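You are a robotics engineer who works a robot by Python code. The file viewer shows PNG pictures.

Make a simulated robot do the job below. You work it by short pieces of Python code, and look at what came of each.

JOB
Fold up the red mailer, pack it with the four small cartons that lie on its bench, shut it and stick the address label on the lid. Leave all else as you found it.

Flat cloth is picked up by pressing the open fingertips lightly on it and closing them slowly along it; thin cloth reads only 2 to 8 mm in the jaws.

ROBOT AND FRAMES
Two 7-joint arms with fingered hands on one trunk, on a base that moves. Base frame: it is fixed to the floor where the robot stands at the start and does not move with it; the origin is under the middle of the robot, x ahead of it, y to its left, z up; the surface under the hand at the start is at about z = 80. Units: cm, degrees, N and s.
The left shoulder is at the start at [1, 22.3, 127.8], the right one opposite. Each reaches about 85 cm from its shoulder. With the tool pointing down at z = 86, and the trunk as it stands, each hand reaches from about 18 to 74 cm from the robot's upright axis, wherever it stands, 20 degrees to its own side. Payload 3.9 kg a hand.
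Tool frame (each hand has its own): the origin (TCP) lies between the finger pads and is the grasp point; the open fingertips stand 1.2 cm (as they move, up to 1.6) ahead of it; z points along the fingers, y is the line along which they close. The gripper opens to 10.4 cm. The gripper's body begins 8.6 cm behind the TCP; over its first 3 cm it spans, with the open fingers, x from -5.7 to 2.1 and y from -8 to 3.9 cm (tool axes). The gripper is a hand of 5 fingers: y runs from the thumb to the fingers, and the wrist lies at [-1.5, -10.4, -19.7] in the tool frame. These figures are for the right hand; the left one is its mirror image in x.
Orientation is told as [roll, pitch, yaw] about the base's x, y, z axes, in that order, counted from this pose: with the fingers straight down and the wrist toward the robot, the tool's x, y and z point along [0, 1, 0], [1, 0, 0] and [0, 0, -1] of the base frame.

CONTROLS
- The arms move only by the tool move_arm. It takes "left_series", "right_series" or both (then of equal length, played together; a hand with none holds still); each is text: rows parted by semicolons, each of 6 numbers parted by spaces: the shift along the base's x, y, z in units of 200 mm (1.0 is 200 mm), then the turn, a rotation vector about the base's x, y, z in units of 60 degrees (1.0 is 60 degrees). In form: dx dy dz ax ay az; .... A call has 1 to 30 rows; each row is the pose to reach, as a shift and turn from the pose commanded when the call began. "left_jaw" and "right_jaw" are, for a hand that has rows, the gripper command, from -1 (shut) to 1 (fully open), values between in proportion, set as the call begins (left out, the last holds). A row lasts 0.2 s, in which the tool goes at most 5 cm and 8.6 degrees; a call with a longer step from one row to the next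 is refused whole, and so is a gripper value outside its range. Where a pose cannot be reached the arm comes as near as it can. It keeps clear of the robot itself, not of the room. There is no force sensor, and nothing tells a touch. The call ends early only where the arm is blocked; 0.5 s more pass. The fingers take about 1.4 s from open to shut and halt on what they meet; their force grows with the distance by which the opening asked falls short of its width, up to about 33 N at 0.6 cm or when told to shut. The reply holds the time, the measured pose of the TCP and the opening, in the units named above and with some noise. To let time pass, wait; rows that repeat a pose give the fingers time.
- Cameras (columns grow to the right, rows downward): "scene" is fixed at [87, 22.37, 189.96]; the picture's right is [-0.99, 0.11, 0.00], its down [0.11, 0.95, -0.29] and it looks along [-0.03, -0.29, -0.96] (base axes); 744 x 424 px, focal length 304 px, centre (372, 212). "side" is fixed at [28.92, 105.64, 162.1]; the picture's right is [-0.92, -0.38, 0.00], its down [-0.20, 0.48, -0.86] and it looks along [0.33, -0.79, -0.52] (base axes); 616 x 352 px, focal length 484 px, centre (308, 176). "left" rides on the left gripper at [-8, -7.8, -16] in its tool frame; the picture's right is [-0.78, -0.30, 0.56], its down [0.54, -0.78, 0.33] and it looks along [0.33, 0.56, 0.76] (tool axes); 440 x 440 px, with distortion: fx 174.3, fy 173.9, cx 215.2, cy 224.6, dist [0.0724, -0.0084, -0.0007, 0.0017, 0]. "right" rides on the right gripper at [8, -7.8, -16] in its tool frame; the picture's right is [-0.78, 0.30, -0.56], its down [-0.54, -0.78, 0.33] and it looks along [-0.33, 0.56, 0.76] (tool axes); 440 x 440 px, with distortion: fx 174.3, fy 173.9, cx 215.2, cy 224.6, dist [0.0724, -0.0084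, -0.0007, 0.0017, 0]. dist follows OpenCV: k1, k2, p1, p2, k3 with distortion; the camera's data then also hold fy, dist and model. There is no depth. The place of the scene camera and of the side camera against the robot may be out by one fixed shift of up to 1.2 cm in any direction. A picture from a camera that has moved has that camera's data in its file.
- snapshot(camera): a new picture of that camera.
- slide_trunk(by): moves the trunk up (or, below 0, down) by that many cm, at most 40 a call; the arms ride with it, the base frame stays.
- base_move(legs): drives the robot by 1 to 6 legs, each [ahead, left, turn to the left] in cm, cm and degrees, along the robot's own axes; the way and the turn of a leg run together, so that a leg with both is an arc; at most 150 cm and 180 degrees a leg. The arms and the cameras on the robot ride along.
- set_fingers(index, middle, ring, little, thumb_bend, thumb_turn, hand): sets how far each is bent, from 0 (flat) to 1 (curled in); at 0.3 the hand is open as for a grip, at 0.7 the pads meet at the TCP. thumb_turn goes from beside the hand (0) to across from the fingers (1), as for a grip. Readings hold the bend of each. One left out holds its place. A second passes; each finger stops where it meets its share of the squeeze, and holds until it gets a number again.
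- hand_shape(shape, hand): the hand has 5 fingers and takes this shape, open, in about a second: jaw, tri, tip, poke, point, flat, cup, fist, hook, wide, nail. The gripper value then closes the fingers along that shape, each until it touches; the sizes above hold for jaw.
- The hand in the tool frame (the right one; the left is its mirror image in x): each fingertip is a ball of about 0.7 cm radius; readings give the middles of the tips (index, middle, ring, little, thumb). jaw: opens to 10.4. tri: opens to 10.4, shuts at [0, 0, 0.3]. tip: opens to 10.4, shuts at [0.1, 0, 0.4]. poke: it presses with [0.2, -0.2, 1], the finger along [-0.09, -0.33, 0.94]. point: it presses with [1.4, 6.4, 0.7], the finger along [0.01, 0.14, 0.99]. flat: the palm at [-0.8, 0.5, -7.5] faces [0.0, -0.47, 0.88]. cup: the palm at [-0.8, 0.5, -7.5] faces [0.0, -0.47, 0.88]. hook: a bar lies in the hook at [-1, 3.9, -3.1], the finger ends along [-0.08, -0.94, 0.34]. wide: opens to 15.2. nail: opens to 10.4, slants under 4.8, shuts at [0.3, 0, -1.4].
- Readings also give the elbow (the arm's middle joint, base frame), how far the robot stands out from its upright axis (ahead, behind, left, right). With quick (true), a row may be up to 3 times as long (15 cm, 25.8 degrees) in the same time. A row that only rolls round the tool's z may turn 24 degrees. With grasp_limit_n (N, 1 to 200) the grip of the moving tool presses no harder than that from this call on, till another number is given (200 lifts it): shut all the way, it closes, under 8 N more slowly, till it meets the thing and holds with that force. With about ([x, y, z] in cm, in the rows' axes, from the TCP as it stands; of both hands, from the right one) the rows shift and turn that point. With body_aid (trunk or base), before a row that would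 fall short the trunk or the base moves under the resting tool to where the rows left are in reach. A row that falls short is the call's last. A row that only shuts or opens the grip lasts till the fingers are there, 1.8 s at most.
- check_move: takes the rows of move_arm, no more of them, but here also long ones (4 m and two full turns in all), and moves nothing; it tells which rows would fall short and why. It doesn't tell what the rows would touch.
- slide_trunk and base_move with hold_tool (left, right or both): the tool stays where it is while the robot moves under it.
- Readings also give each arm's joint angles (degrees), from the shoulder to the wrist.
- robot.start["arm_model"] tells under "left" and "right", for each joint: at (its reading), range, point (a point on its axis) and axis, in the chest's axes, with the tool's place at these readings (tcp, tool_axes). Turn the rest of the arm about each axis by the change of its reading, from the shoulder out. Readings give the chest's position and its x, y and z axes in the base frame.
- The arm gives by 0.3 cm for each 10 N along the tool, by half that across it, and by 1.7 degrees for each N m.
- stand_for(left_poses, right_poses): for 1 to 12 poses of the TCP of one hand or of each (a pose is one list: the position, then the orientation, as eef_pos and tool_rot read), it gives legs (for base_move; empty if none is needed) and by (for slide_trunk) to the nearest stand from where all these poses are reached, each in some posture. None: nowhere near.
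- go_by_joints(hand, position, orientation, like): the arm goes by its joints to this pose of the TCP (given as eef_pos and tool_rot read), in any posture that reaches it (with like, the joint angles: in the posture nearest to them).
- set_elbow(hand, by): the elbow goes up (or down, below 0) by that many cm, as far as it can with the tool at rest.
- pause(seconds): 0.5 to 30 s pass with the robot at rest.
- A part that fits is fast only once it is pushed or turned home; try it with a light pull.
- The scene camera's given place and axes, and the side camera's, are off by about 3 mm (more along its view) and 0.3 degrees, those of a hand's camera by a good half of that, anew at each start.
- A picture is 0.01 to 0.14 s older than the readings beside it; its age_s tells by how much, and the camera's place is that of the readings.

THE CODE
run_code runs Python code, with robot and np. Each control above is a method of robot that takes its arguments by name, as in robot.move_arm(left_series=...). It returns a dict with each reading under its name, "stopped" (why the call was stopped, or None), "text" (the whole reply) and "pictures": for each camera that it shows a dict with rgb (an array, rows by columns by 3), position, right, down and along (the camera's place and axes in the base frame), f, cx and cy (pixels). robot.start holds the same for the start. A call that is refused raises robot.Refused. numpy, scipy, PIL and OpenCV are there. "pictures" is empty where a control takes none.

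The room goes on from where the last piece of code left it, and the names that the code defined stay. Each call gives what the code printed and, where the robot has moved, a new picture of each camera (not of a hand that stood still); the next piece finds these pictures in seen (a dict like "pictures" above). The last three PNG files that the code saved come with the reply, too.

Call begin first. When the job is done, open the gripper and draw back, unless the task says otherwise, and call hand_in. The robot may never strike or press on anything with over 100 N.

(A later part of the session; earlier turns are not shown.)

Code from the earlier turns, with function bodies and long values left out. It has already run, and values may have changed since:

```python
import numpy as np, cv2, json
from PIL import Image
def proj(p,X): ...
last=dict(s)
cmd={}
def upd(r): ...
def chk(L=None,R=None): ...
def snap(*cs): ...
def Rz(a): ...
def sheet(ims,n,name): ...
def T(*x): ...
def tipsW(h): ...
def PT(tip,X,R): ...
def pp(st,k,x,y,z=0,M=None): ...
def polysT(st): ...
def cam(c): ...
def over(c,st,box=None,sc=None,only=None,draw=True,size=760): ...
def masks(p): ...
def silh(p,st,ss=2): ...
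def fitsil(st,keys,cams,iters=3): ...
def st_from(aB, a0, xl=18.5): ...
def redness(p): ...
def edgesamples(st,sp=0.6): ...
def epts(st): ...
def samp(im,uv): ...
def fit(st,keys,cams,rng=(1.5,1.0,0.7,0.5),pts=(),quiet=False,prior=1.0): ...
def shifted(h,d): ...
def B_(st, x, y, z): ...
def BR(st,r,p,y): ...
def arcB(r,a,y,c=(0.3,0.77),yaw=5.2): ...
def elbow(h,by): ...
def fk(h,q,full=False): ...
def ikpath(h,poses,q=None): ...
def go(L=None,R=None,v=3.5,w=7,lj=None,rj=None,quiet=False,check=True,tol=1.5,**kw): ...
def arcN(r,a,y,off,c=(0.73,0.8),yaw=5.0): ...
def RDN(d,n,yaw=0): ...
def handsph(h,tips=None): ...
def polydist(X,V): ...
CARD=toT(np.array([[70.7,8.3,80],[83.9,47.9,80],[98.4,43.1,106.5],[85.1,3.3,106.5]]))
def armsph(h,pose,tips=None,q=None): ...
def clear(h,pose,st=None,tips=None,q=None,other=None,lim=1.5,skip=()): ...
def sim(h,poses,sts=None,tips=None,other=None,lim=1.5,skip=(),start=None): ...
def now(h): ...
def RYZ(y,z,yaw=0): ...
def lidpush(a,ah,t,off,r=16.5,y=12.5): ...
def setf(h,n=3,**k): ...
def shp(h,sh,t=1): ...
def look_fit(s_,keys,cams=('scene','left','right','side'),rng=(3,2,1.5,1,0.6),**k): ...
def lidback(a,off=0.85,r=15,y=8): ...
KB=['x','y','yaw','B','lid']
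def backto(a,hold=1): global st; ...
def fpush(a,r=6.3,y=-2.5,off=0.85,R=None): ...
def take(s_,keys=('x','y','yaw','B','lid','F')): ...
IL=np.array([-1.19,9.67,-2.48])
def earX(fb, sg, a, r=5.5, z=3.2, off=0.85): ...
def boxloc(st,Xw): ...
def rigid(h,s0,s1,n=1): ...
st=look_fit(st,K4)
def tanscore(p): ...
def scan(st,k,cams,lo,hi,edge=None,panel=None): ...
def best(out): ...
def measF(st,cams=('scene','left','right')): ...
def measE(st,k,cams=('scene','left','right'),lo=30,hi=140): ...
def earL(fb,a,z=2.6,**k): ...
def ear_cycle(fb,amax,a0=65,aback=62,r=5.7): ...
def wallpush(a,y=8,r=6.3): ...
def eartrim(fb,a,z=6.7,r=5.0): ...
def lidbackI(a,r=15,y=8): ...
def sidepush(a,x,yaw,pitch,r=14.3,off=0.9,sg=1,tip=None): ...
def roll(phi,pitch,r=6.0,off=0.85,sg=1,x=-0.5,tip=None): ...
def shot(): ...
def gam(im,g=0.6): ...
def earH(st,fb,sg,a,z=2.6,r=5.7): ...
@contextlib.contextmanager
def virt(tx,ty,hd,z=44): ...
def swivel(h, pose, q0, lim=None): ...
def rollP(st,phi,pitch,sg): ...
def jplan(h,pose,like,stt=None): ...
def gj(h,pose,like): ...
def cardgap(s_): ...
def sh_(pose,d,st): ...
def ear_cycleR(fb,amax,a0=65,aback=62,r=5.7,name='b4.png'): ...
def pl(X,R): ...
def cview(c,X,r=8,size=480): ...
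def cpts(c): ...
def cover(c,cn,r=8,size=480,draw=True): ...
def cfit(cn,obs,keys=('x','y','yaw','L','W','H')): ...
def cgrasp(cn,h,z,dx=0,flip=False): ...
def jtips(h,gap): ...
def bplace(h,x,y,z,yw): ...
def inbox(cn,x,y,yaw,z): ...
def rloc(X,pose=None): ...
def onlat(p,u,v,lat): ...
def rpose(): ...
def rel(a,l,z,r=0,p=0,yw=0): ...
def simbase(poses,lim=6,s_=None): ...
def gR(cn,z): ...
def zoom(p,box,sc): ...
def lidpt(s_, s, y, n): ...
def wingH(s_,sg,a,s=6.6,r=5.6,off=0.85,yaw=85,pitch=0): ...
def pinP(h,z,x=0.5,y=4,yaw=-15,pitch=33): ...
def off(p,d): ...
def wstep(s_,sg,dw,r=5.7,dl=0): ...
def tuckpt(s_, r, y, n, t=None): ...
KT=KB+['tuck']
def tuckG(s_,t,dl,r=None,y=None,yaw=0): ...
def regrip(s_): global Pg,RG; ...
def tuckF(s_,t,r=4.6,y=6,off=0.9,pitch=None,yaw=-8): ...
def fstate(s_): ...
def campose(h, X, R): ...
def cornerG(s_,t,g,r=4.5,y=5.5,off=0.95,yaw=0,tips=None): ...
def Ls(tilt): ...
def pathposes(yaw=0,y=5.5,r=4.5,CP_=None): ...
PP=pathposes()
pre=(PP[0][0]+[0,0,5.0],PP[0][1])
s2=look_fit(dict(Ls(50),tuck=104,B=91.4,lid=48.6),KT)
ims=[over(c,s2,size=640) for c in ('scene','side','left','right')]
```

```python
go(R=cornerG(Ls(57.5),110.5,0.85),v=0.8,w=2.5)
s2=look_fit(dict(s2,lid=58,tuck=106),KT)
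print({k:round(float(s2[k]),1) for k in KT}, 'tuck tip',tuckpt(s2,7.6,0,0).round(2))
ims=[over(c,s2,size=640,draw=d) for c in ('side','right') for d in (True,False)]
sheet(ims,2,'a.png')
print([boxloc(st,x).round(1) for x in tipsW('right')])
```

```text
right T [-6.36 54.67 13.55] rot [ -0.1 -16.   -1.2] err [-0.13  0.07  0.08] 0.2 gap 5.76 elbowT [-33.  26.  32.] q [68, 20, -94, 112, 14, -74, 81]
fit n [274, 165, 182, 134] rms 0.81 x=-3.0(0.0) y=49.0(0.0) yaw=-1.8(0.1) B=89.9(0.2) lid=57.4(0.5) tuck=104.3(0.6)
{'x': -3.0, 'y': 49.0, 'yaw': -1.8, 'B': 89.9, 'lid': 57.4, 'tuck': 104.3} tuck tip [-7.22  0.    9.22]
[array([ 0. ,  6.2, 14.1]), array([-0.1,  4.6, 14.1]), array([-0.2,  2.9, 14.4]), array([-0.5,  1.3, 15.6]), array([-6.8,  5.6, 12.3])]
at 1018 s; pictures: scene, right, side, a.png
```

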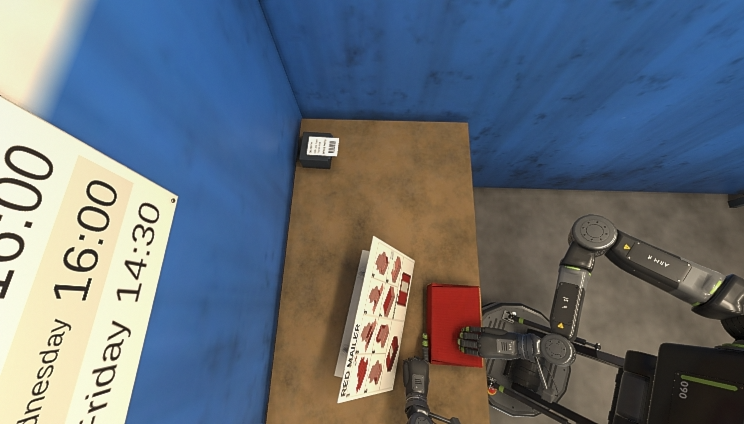

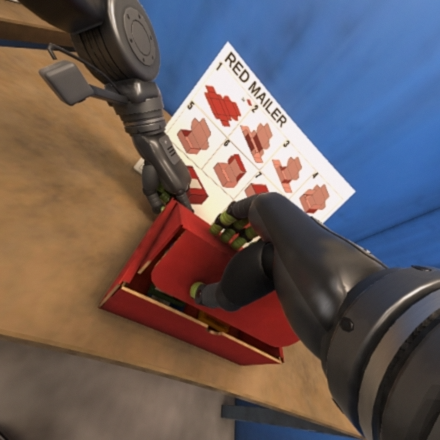

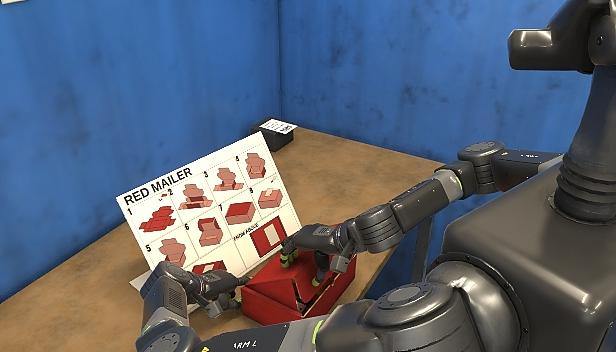

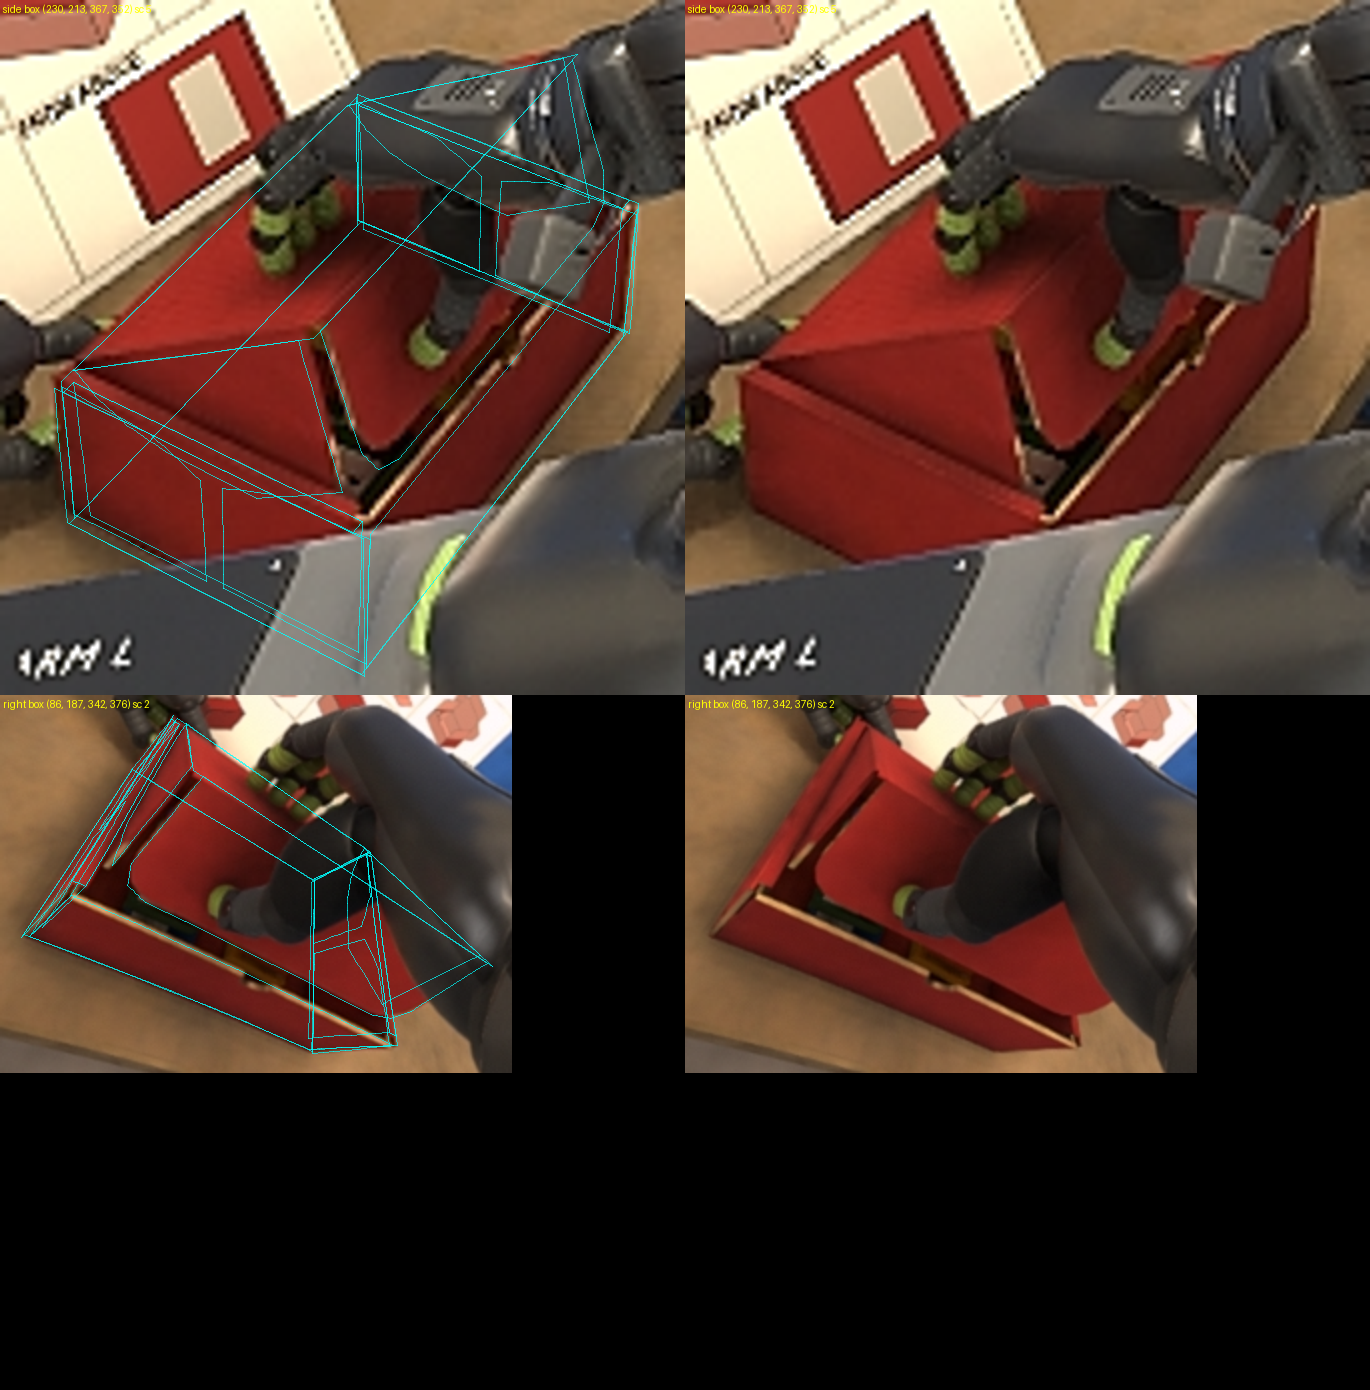

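```python
go(R=[cornerG(Ls(62),111,0.85),cornerG(Ls(67.5),109.5,0.85)],v=0.6,w=2)
s2=look_fit(dict(s2,lid=67,tuck=104),KT)
print({k:round(float(s2[k]),1) for k in KT}, 'tuck tip',tuckpt(s2,7.6,0,0).round(2))
ims=[over(c,s2,size=700,draw=d) for c in ('side','right') for d in (True,False)]
sheet(ims,2,'a.png')
print([boxloc(st,x).round(1) for x in tipsW('right')]); print({k:v for k,v in last.items() if 'bend' in k or 'finger' in k})
```

```text
right T [-7.23 54.76 11.48] rot [ -0.  -26.   -1.2] err [-0.2   0.13 -0.04] 0.3 gap 5.85 elbowT [-36.  26.  28.] q [61, 22, -98, 114, -6, -73, 87]
fit n [188, 164, 170, 158] rms 0.82 x=-3.0(0.0) y=48.9(0.0) yaw=-1.8(0.1) B=89.7(0.2) lid=66.3(0.5) tuck=94.5(1.1)
{'x': -3.0, 'y': 48.9, 'yaw': -1.8, 'B': 89.7, 'lid': 66.3, 'tuck': 94.5} tuck tip [-8.41  0.    7.27]
[array([-1. ,  6.3, 12.6]), array([-1.1,  4.6, 12.6]), array([-1.4,  2.9, 12.8]), array([-2.1,  1.3, 13.9]), array([-7.6,  5.7,  9.6])]
{'left_finger_gap': 4.75, 'left_bend': [0.02, 1.0, 1.0, 0.99, 0.99, 0.87], 'left_fingertips': [[-1.05, 9.32, -2.01], [0.99, -0.73, -5.73], [2.36, -0.85, -6.35], [3.77, -0.99, -6.52], [-1.76, 3.08, -2.64]], 'right_finger_gap': 5.85, 'right_bend': [0.48, 0.48, 0.51, 0.53, 0.46, 1.0], 'right_fingertips': [[0.6, 3.5, 0.46], [-1.05, 3.41, 0.38], [-2.73, 3.23, 0.13], [-4.32, 3.04, -1.2], [0.06, -3.77, 0.27]]}
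at 1019 s; pictures: scene, right, side, a.png
```

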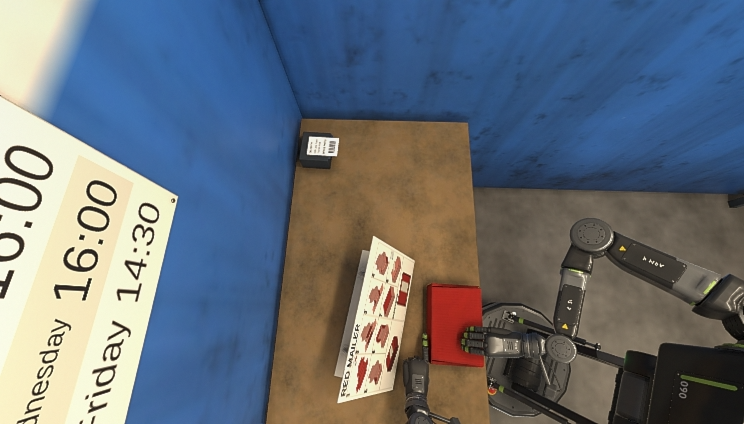

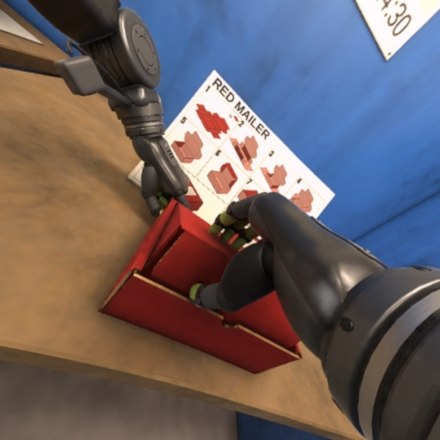

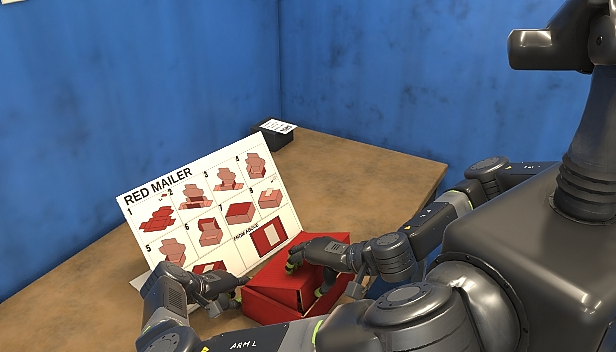

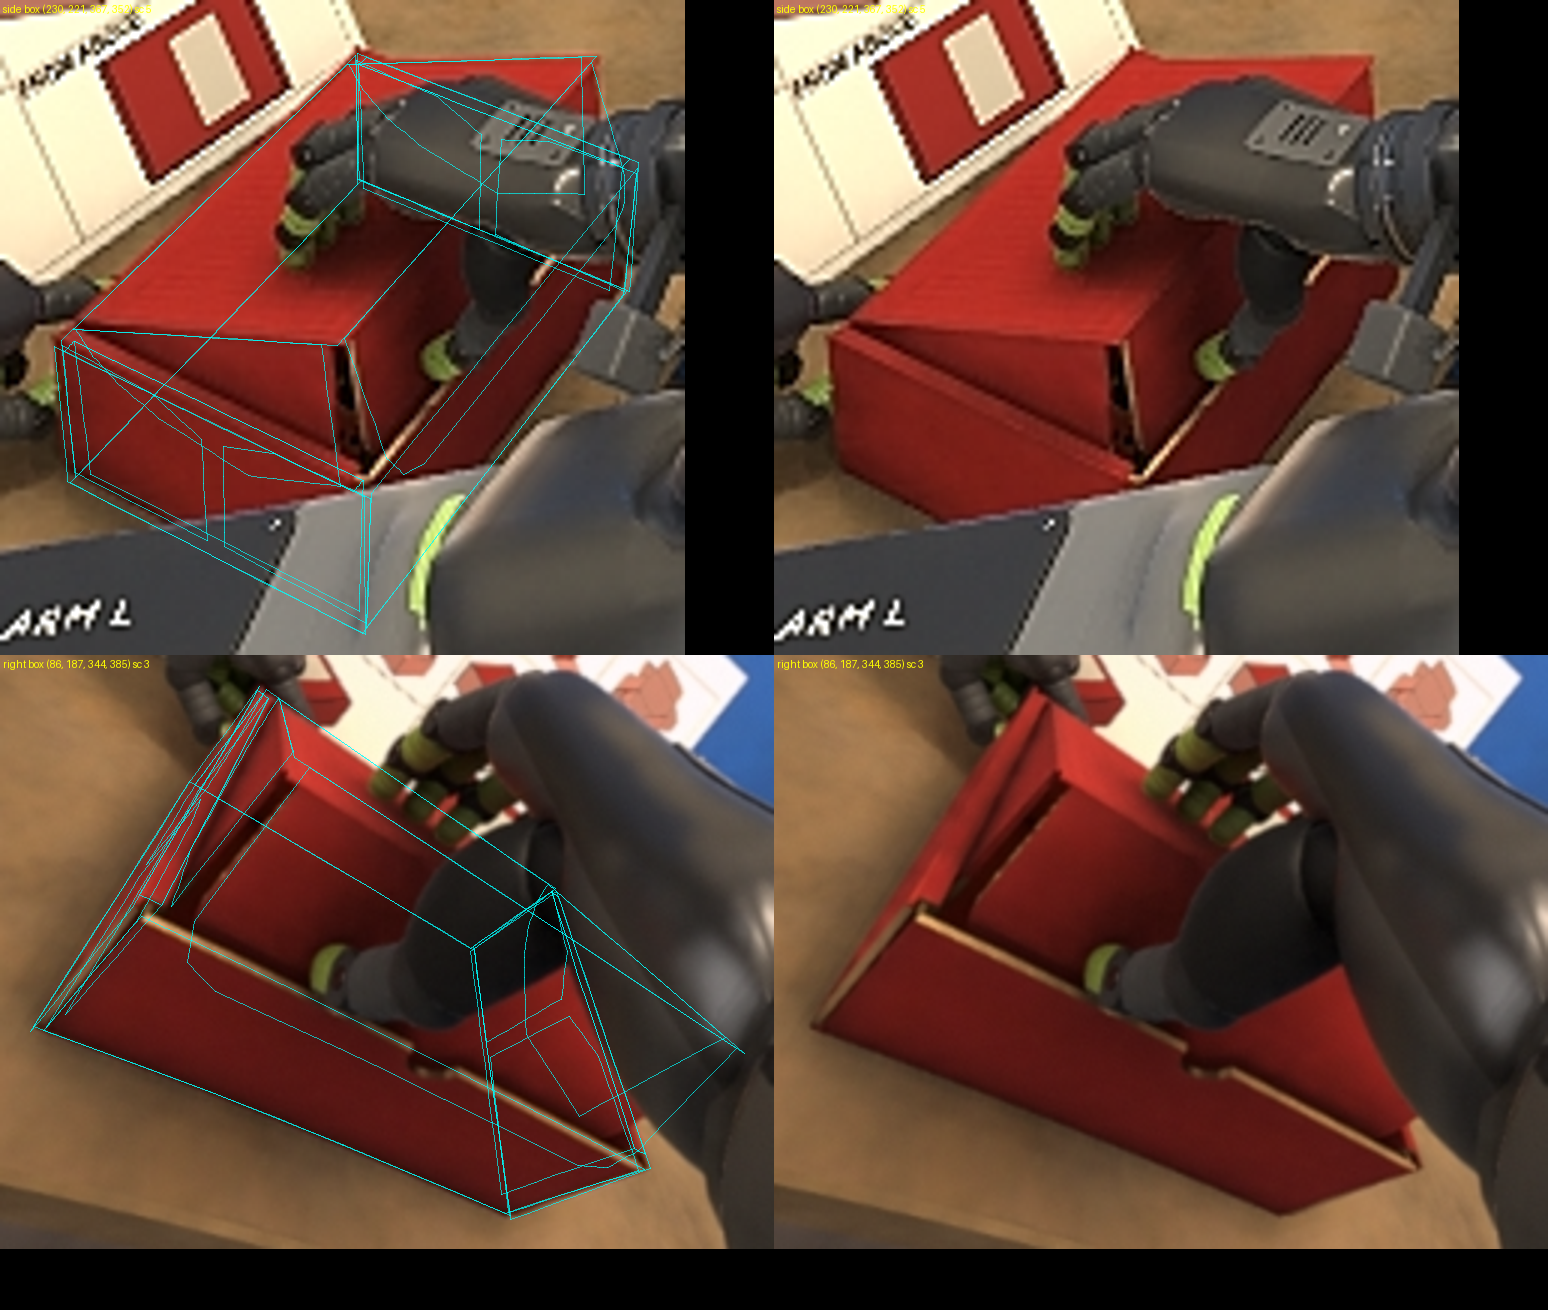

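```python
setf('right',n=2,thumb_bend=0.26)
print(last['right_bend'],[boxloc(st,x).round(1) for x in tipsW('right')])
TP=np.array(last['right_fingertips']); FG=(TP[0]+TP[1])/2
def pressP(tilt,s=9.6,y=5.45,g=0.85,pitch=-24): return PT(FG,B_(st,*lidpt(Ls(tilt),s,y,-g)),BR(st,0,pitch,0))
print(boxloc(st,pressP(67,pitch=-26)[0]),boxloc(st,cmd['right'][0]))
sim('right',[pressP(a) for a in (72,80,90)],[dict(Ls(a),tuck=100-(a-72)*0.55) for a in (72,80,90)],tips=TP,other=now('left'))
```

```text
right [0.48, 0.49, 0.52, 0.53, 0.33, 1.0] [[0.6, 3.5, 0.46], [-1.05, 3.41, 0.38], [-2.65, 3.1, 0.11], [-4.32, 3.04, -1.2], [-0.46, -6.15, 0.09]]
[0.48, 0.49, 0.52, 0.53, 0.33, 1.0] [array([-0.8,  6.2, 12.5]), array([-0.9,  4.5, 12.6]), array([-1.3,  2.9, 12.7]), array([-1.9,  1.2, 13.8]), array([-9.6,  5.1,  8.6])]
[-4.19  5.68 11.8 ] [-4.11  5.54 11.52]
0 q [62, 22, -98, 114, -3, -74, 87] e0.00 el [-35.  25.  29.] F:thT 1.4 | lid:ringT -0.0,midT -0.0,idxT 0.0
1 q [61, 22, -99, 114, -5, -73, 88] e0.00 el [-36.  26.  28.] lid:idxT -0.0,midT 0.0,ringT 0.1
2 q [59, 22, -100, 112, -8, -72, 89] e0.00 el [-36.  26.  27.] lid:idxT -0.0,midT 0.0,ringT 0.1
at 1022 s; pictures: scene, right, side
```

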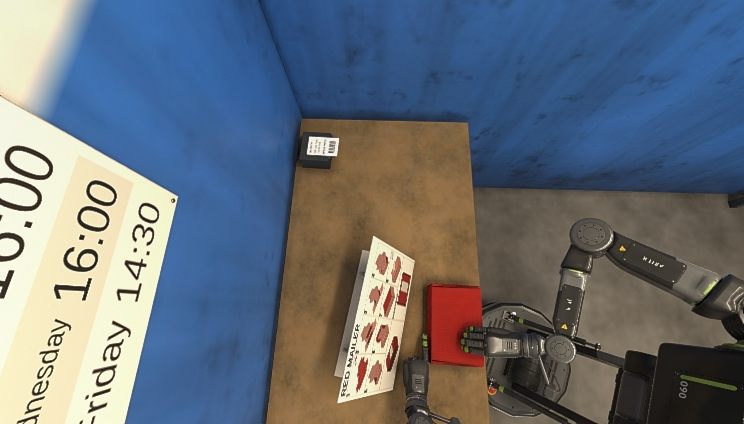

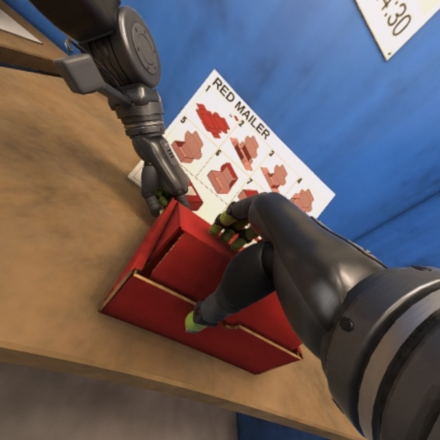

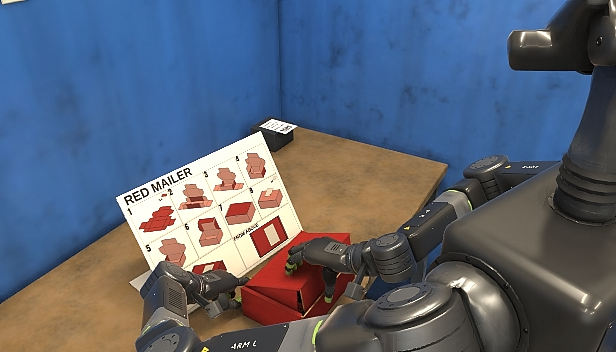

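```python
go(R=[pressP(a) for a in (72,77,82)],v=0.6,w=2)
s2=look_fit(dict(s2,lid=81,tuck=96),KB)
print({k:round(float(s2[k]),1) for k in KT})
ims=[over(c,s2,size=700,draw=d) for c in ('side','right') for d in (True,False)]
sheet(ims,2,'a.png')
print([boxloc(st,x).round(1) for x in tipsW('right')]); print(last['right_bend'])
```

```text
right T [-8.   54.76  9.44] rot [ -0.1 -24.1  -1. ] err [ 0.02 -0.02 -0.12] 0.2 gap 8.35 elbowT [-36.  25.  28.] q [60, 22, -99, 113, -6, -73, 88]
fit n [193, 167, 152, 165] rms 0.98 x=-3.1(0.0) y=49.0(0.0) yaw=-1.7(0.1) B=88.9(0.3) lid=81.1(0.6)
{'x': -3.1, 'y': 49.0, 'yaw': -1.7, 'B': 88.9, 'lid': 81.1, 'tuck': 96.0}
[array([-1.6,  6.2, 10.5]), array([-1.5,  4.6, 10.4]), array([-2.2,  3. , 10.6]), array([-2.8,  1.3, 11.8]), array([-10.7,   5.2,   6.8])]
[0.48, 0.47, 0.52, 0.53, 0.33, 1.0]
at 1024 s; pictures: scene, right, side, a.png
```

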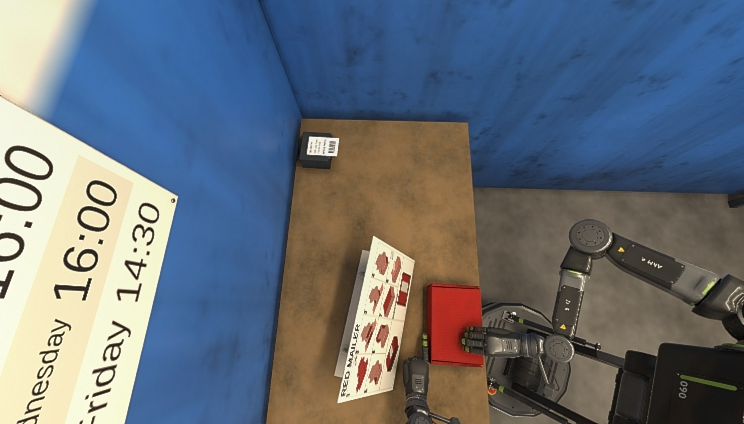

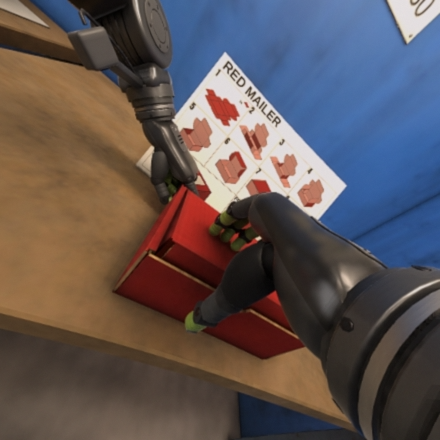

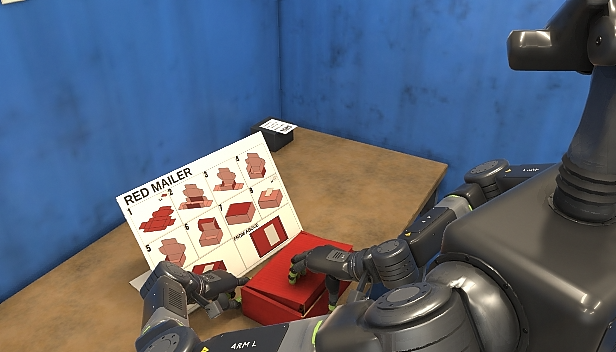

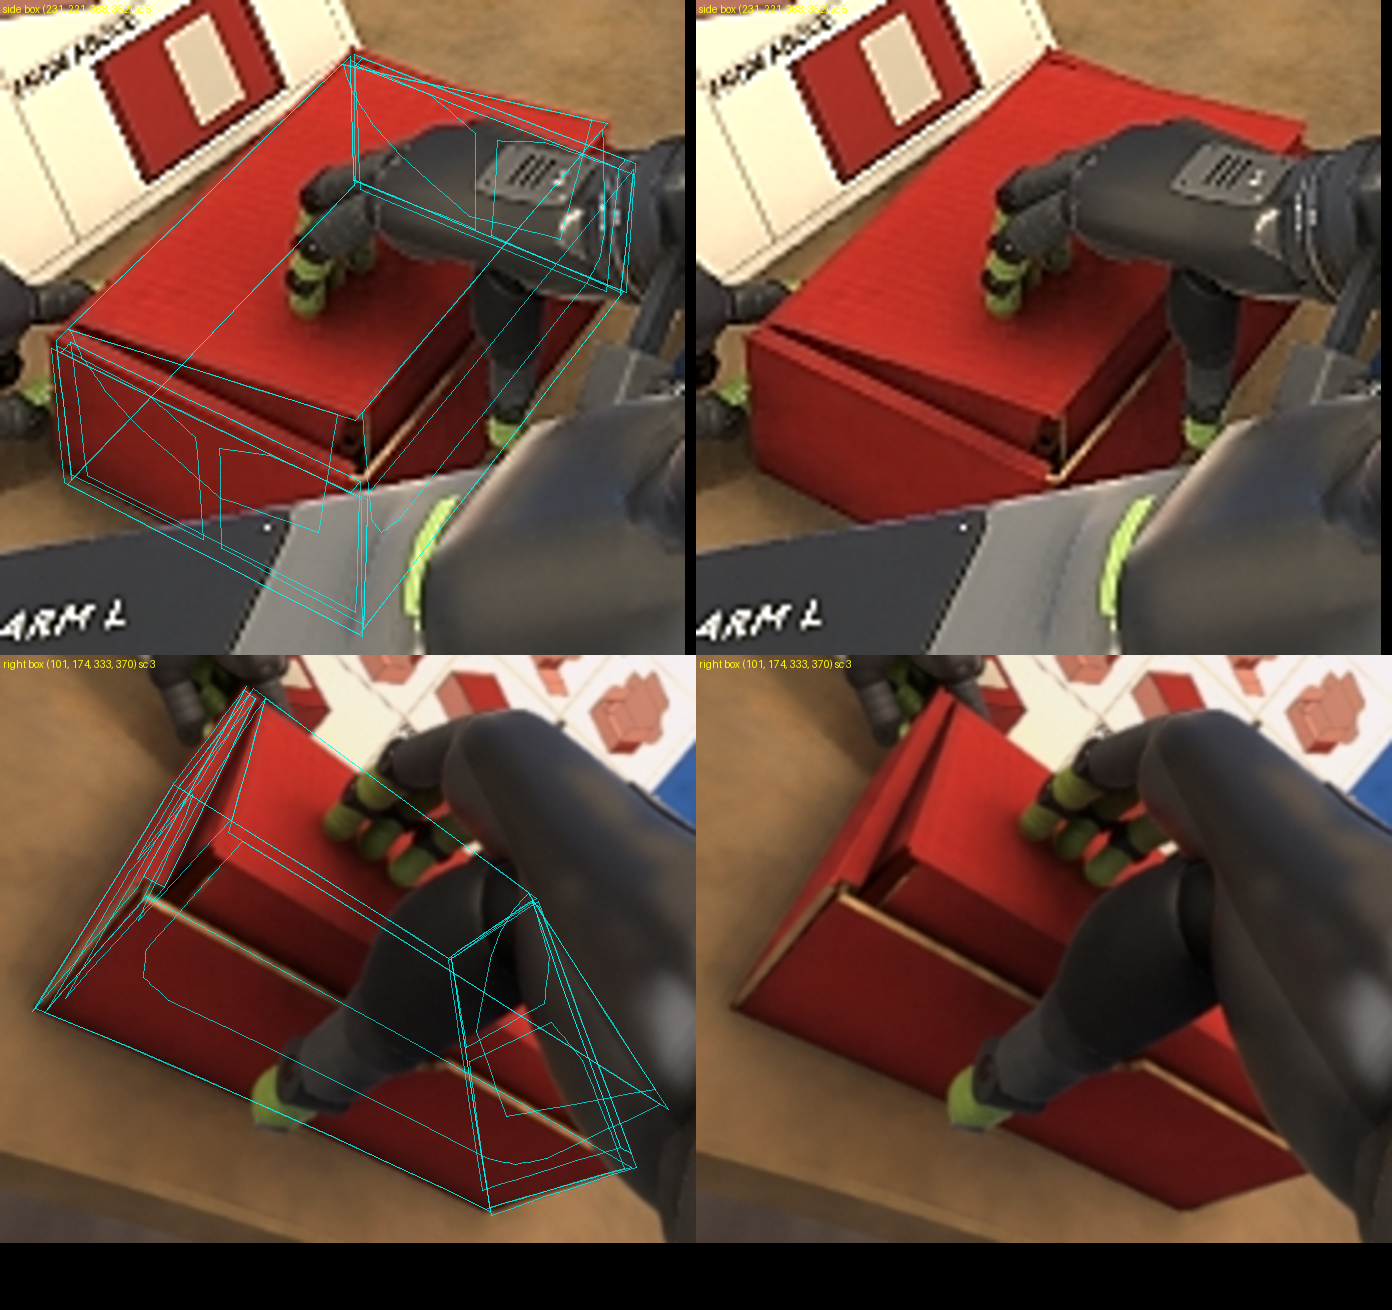

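```python
go(R=[pressP(a) for a in (86,90)],v=0.5,w=2)
print([boxloc(st,x).round(2) for x in tipsW('right')]); print(last['right_bend'])
go(R=[pressP(92.5)],v=0.3,w=2)
print([boxloc(st,x).round(2) for x in tipsW('right')]); print(last['right_bend'])
s2=look_fit(dict(s2,lid=91,tuck=90),KB)
print({k:round(float(s2[k]),1) for k in KT})
ims=[over(c,s2,size=700,draw=d) for c in ('side','right') for d in (True,False)]
sheet(ims,2,'a.png')
```

```text
right T [-8.25 54.8   7.98] rot [ -0.2 -24.1  -1. ] err [-0.02  0.01 -0.25] 0.2 gap 8.29 elbowT [-36.  25.  28.] q [59, 22, -101, 112, -8, -72, 89]
[array([-1.98,  6.31,  9.08]), array([-1.88,  4.66,  9.  ]), array([-2.39,  3.01,  9.25]), array([-3.05,  1.38, 10.33]), array([-10.92,   5.21,   5.39])]
[0.48, 0.47, 0.51, 0.53, 0.33, 1.0]
right T [-8.22 54.92  7.8 ] rot [ -0.2 -24.   -0.9] err [ 0.04  0.14 -0.01] 0.3 gap 8.29 elbowT [-37.  26.  27.] q [58, 22, -101, 111, -9, -72, 90]
[array([-1.95,  6.44,  8.89]), array([-1.85,  4.79,  8.82]), array([-2.36,  3.14,  9.06]), array([-3.  ,  1.51, 10.15]), array([-10.89,   5.33,   5.22])]
[0.48, 0.47, 0.51, 0.53, 0.33, 1.0]
fit n [179, 259, 140, 147] rms 0.80 x=-2.8(0.0) y=48.9(0.0) yaw=-1.7(0.1) B=90.3(0.3) lid=89.0(0.2)
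{'x': -2.8, 'y': 48.9, 'yaw': -1.7, 'B': 90.3, 'lid': 89.0, 'tuck': 90.0}
at 1026 s; pictures: scene, right, side, a.png
```

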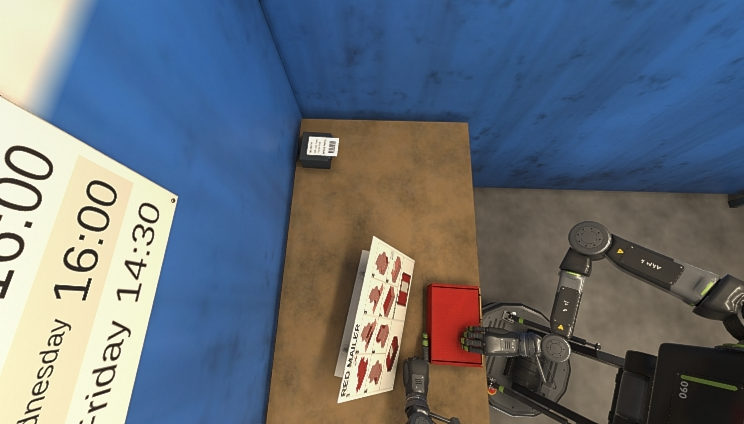

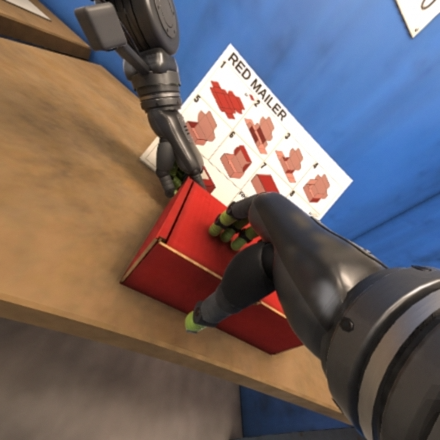

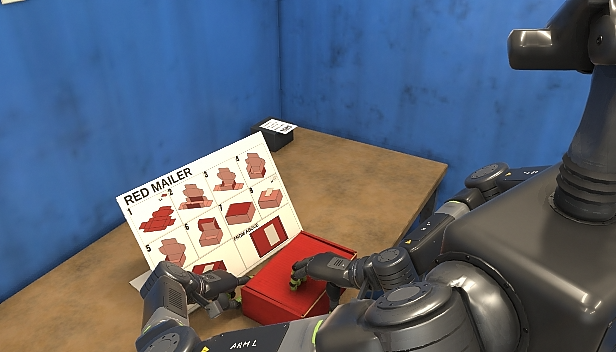

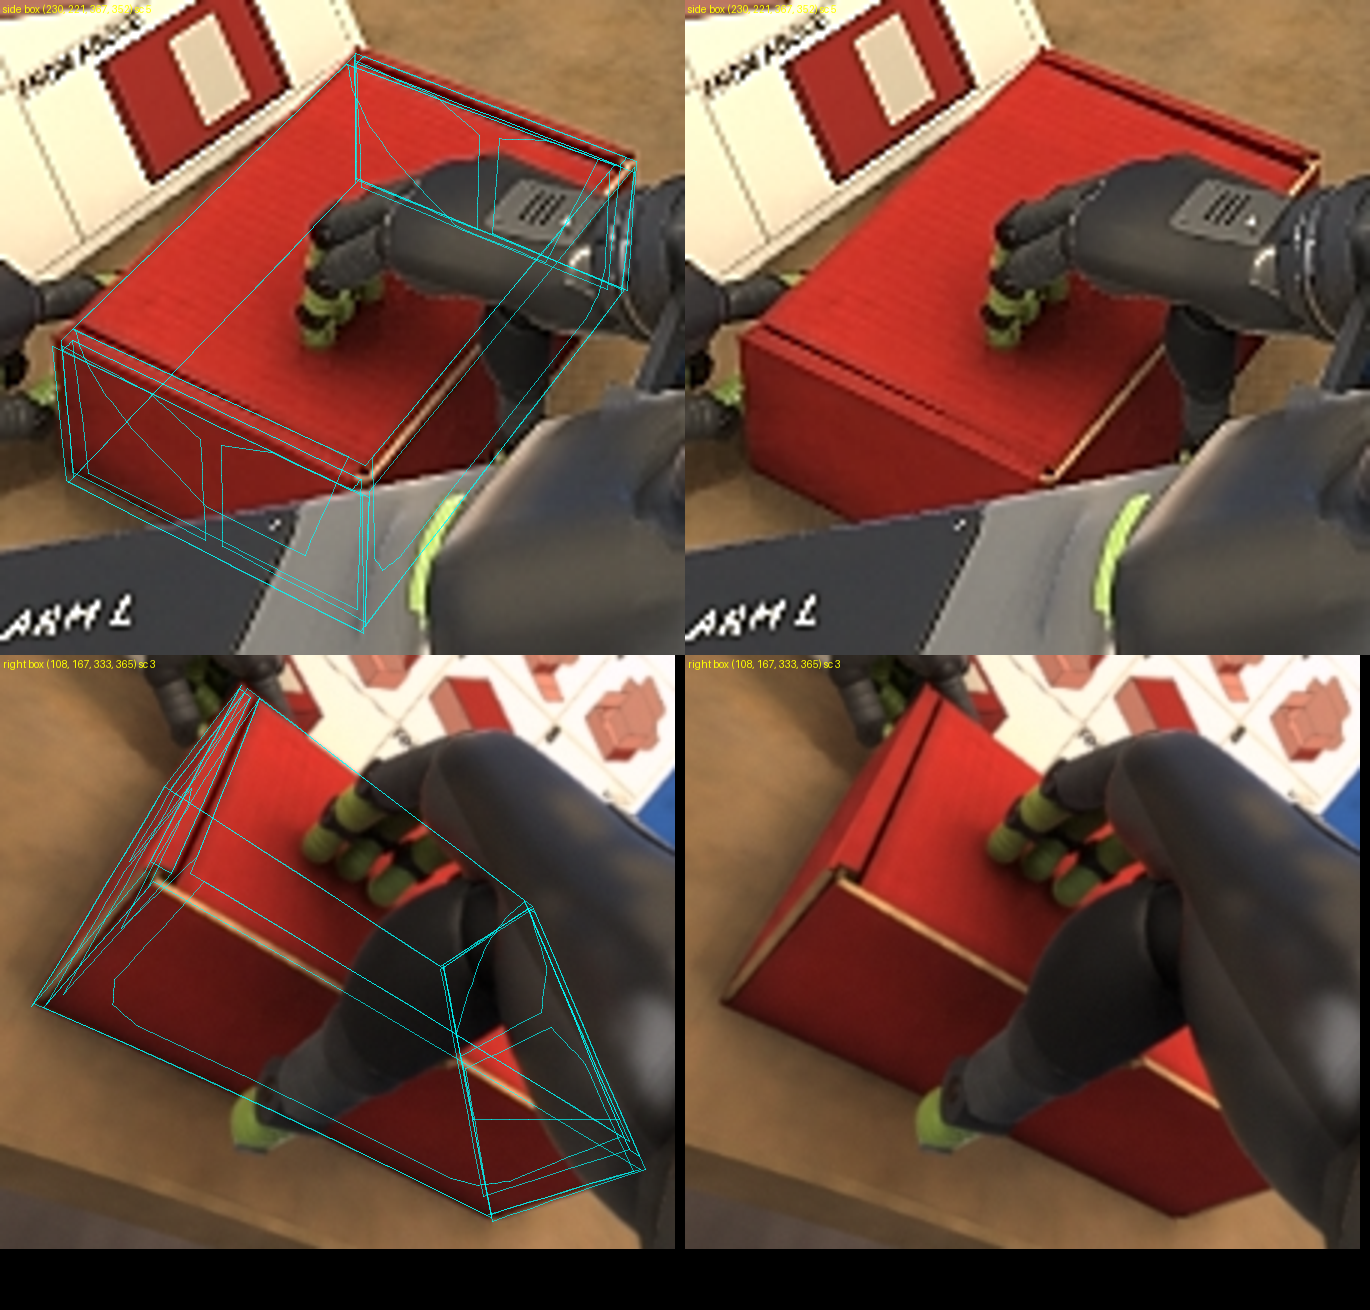

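```python
go(R=shifted('right',[0,0,-0.25]),v=0.3)
print([boxloc(st,x).round(2) for x in tipsW('right')]); print(last['right_bend'])
upd(robot.pause(seconds=1.5))
go(R=shifted('right',[0,0,1.5]),v=0.3)
go(R=shifted('right',[-1,0,4.5]),v=1.5)
upd(robot.pause(seconds=2))
s2=look_fit(dict(s2,lid=89,tuck=90),KB)
print({k:round(float(s2[k]),1) for k in KT})
ims=[over(c,s2,size=700,draw=d) for c in ('side','right') for d in (True,False)]
sheet(ims,2,'a.png')
```

```text
right T [-8.22 54.94  7.75] rot [ -0.2 -24.3  -0.9] err [0.04 0.16 0.19] 0.4 gap 8.29 elbowT [-36.  26.  27.] q [58, 22, -101, 111, -9, -72, 90]
[array([-1.95,  6.46,  8.86]), array([-1.86,  4.81,  8.78]), array([-2.37,  3.16,  9.03]), array([-3.02,  1.53, 10.11]), array([-10.88,   5.35,   5.14])]
[0.48, 0.47, 0.51, 0.53, 0.33, 1.0]
right T [-8.34 54.75  8.99] rot [ -0.1 -23.9  -0.9] err [-0.08 -0.04 -0.07] 0.3 gap 8.29 elbowT [-37.  25.  27.] q [59, 22, -100, 113, -7, -73, 88]
right T [-9.33 54.71 13.38] rot [ -0.1 -23.9  -0.9] err [-0.07 -0.07 -0.18] 0.3 gap 8.29 elbowT [-36.  25.  29.] q [62, 23, -97, 120, -2, -78, 86]
fit n [179, 262, 189, 135] rms 0.92 x=-3.0(0.0) y=48.9(0.0) yaw=-1.7(0.1) B=89.4(0.3) lid=90.0(0.3)
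{'x': -3.0, 'y': 48.9, 'yaw': -1.7, 'B': 89.4, 'lid': 90.0, 'tuck': 90.0}
at 1033 s; pictures: scene, right, side, a.png
```

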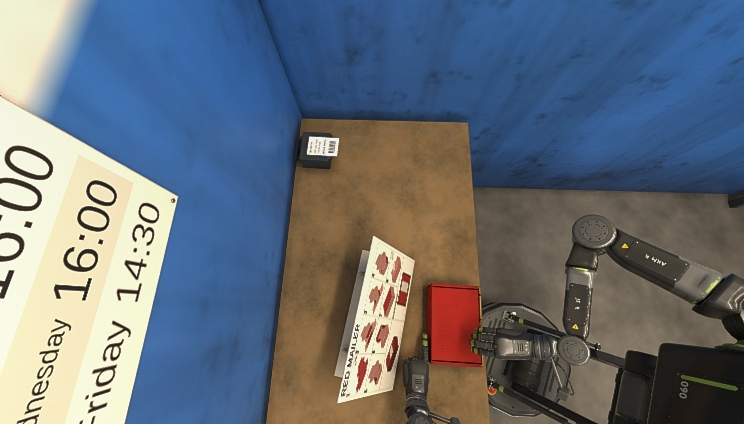

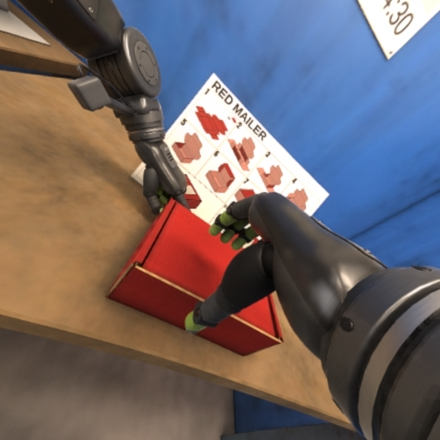

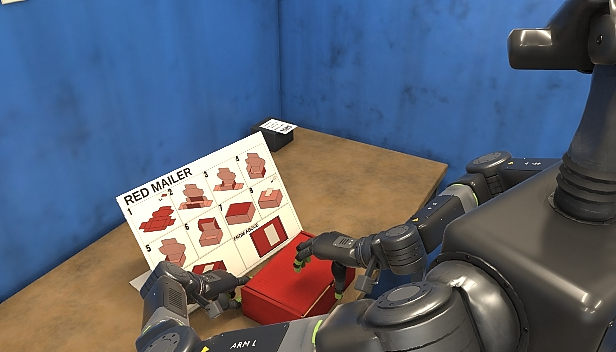

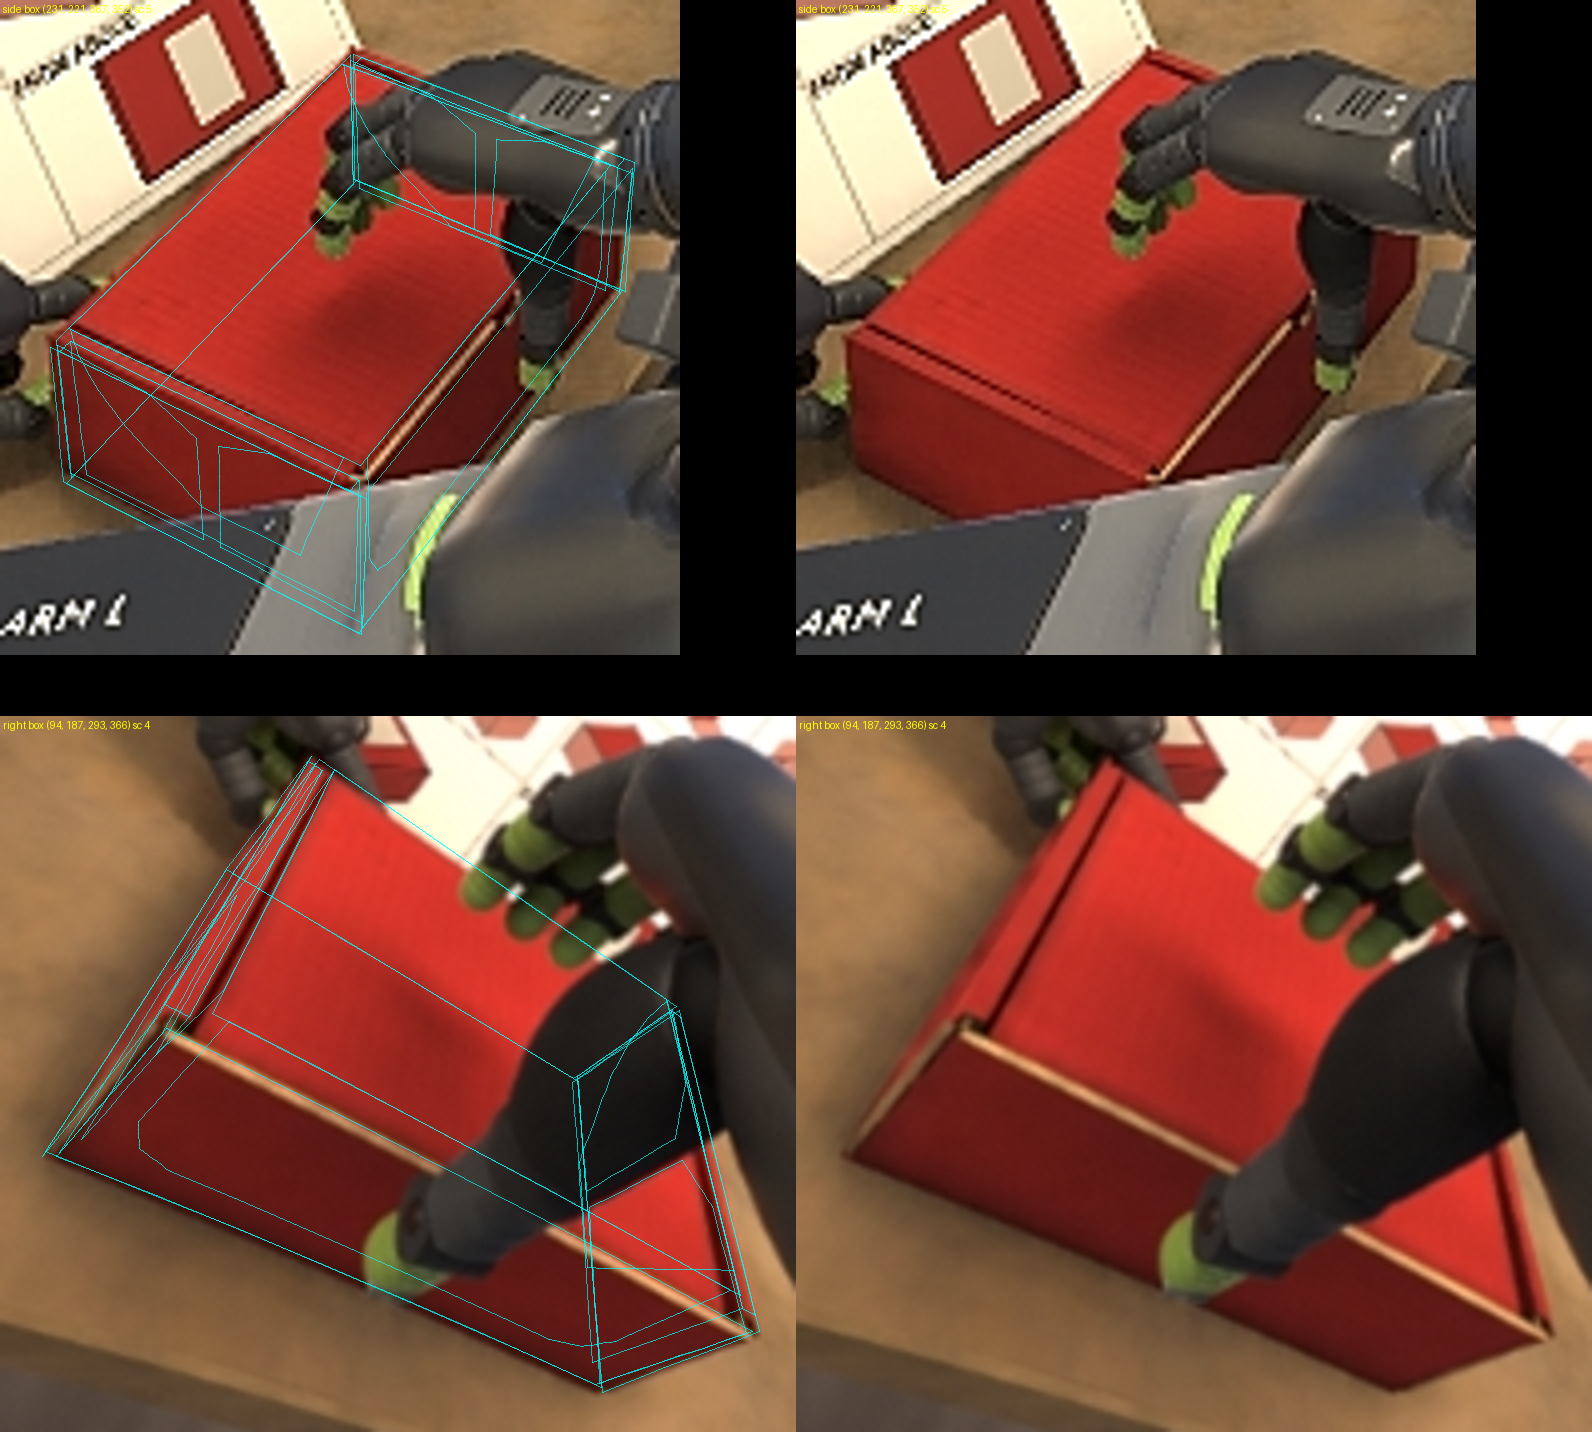

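```python
st.update(x=-3.0,y=48.95,yaw=-1.6,B=90,lid=91,tuck=90,wL=90,wR=90)
LP=[PT(IL,B_(st,9.9,5,4.8),BR(st,0,-10,-92)),PT(IL,B_(st,10,19,7),BR(st,0,-10,-92)),PT(IL,B_(st,5,24,9),BR(st,0,-10,-92))]
sim('left',LP,st,other=now('right'))
chk(L=LP)
print(CARD)
```

```text
0 q [55, 36, -70, 56, 116, -50, -77] e0.00 el [-11.  94.  28.] card:lit1 3.4,lit2 3.4 | B:thT 1.0,th2 1.2,idxT 1.5 | eBL:thT 1.0,th2 1.2 | sL:thT 0.9,th2 0.9
1 q [50, 52, -65, 61, 123, -59, -86] e0.00 el [-14. 103.  31.] 
2 q [43, 66, -63, 78, 127, -55, -86] e0.00 el [-18. 109.  33.] 
every row is in reach
left fingertips at the last pose, as now bent (base frame): [[71.0, 53.4, 88.5], [75.1, 63.2, 90.4], [76.5, 63.2, 90.9], [77.8, 63.1, 91.1], [71.5, 59.6, 88.1]]
[[ 8.57 28.43  0.  ]
 [16.27 69.45  0.  ]
 [31.29 66.66 26.5 ]
 [23.52 25.43 26.5 ]]
at 1033 s; pictures: scene, side
```

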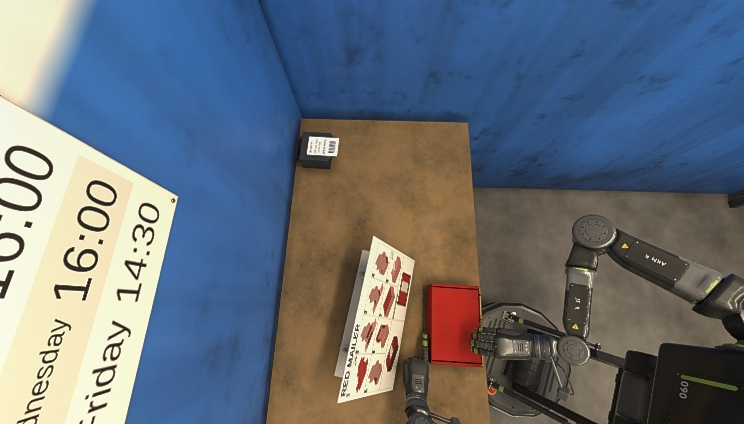

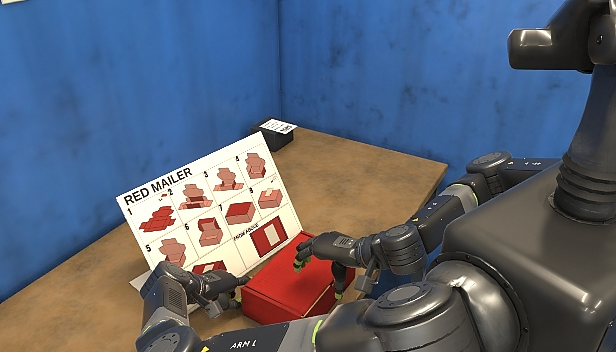

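```python
go(L=LP[:2],v=2.5)
go(L=PT(IL,B_(st,2,21,16),BR(st,0,-10,-92)),v=3)
go(R=(B_(st,-9,-2,20),BR(st,0,-20,0)))
snap('scene','side','left','right')
def cardview(c,u0=0,u1=1,v0=0,v1=1,W=900):
    p=cam(c); A,Bq,C_,D_=CARD  # A right-bottom, B left-bottom, C left-top, D right-top
    w=np.linalg.norm(A-Bq); h=np.linalg.norm(D_-A)
    Hh=int(W*h*(v1-v0)/(w*(u1-u0))); u,v=np.meshgrid(np.linspace(u0,u1,W),np.linspace(v1,v0,Hh))
    X=(Bq+(A-Bq)*u[...,None])*(1-v[...,None])+(C_+(D_-C_)*u[...,None])*v[...,None]
    uv=proj(p,T(X.reshape(-1,3))).reshape(Hh,W,2).astype(np.float32)
    return Image.fromarray(cv2.remap(p['rgb'],uv[...,0],uv[...,1],cv2.INTER_CUBIC))
import cv2
sheet([cardview(c,-0.03,1.03,-0.03,1.03) for c in ('side','right','left','scene')],2,'a.png')
```

```text
left T [ 9.25 76.68  2.89] rot [ -0.1  -9.8 -93.5] err [-0.04  0.02  0.01] 0.2 gap 4.84 elbowT [-14. 103.  31.] q [50, 52, -64, 62, 122, -59, -86]
left T [ 1.12 78.9  11.8 ] rot [  0.   -9.8 -93.5] err [-0.22  0.02 -0.08] 0.2 gap 4.64 elbowT [-19. 111.  37.] q [48, 72, -64, 95, 122, -52, -71]
right T [-12.08  47.22  19.88] rot [ -0.1 -19.9  -1.3] err [-0.03  0.02 -0.12] 0.3 gap 8.29 elbowT [-40.  19.  35.] q [72, 38, -92, 132, 15, -76, 80]
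at 1037 s; pictures: scene, right, left, side, a.png
```

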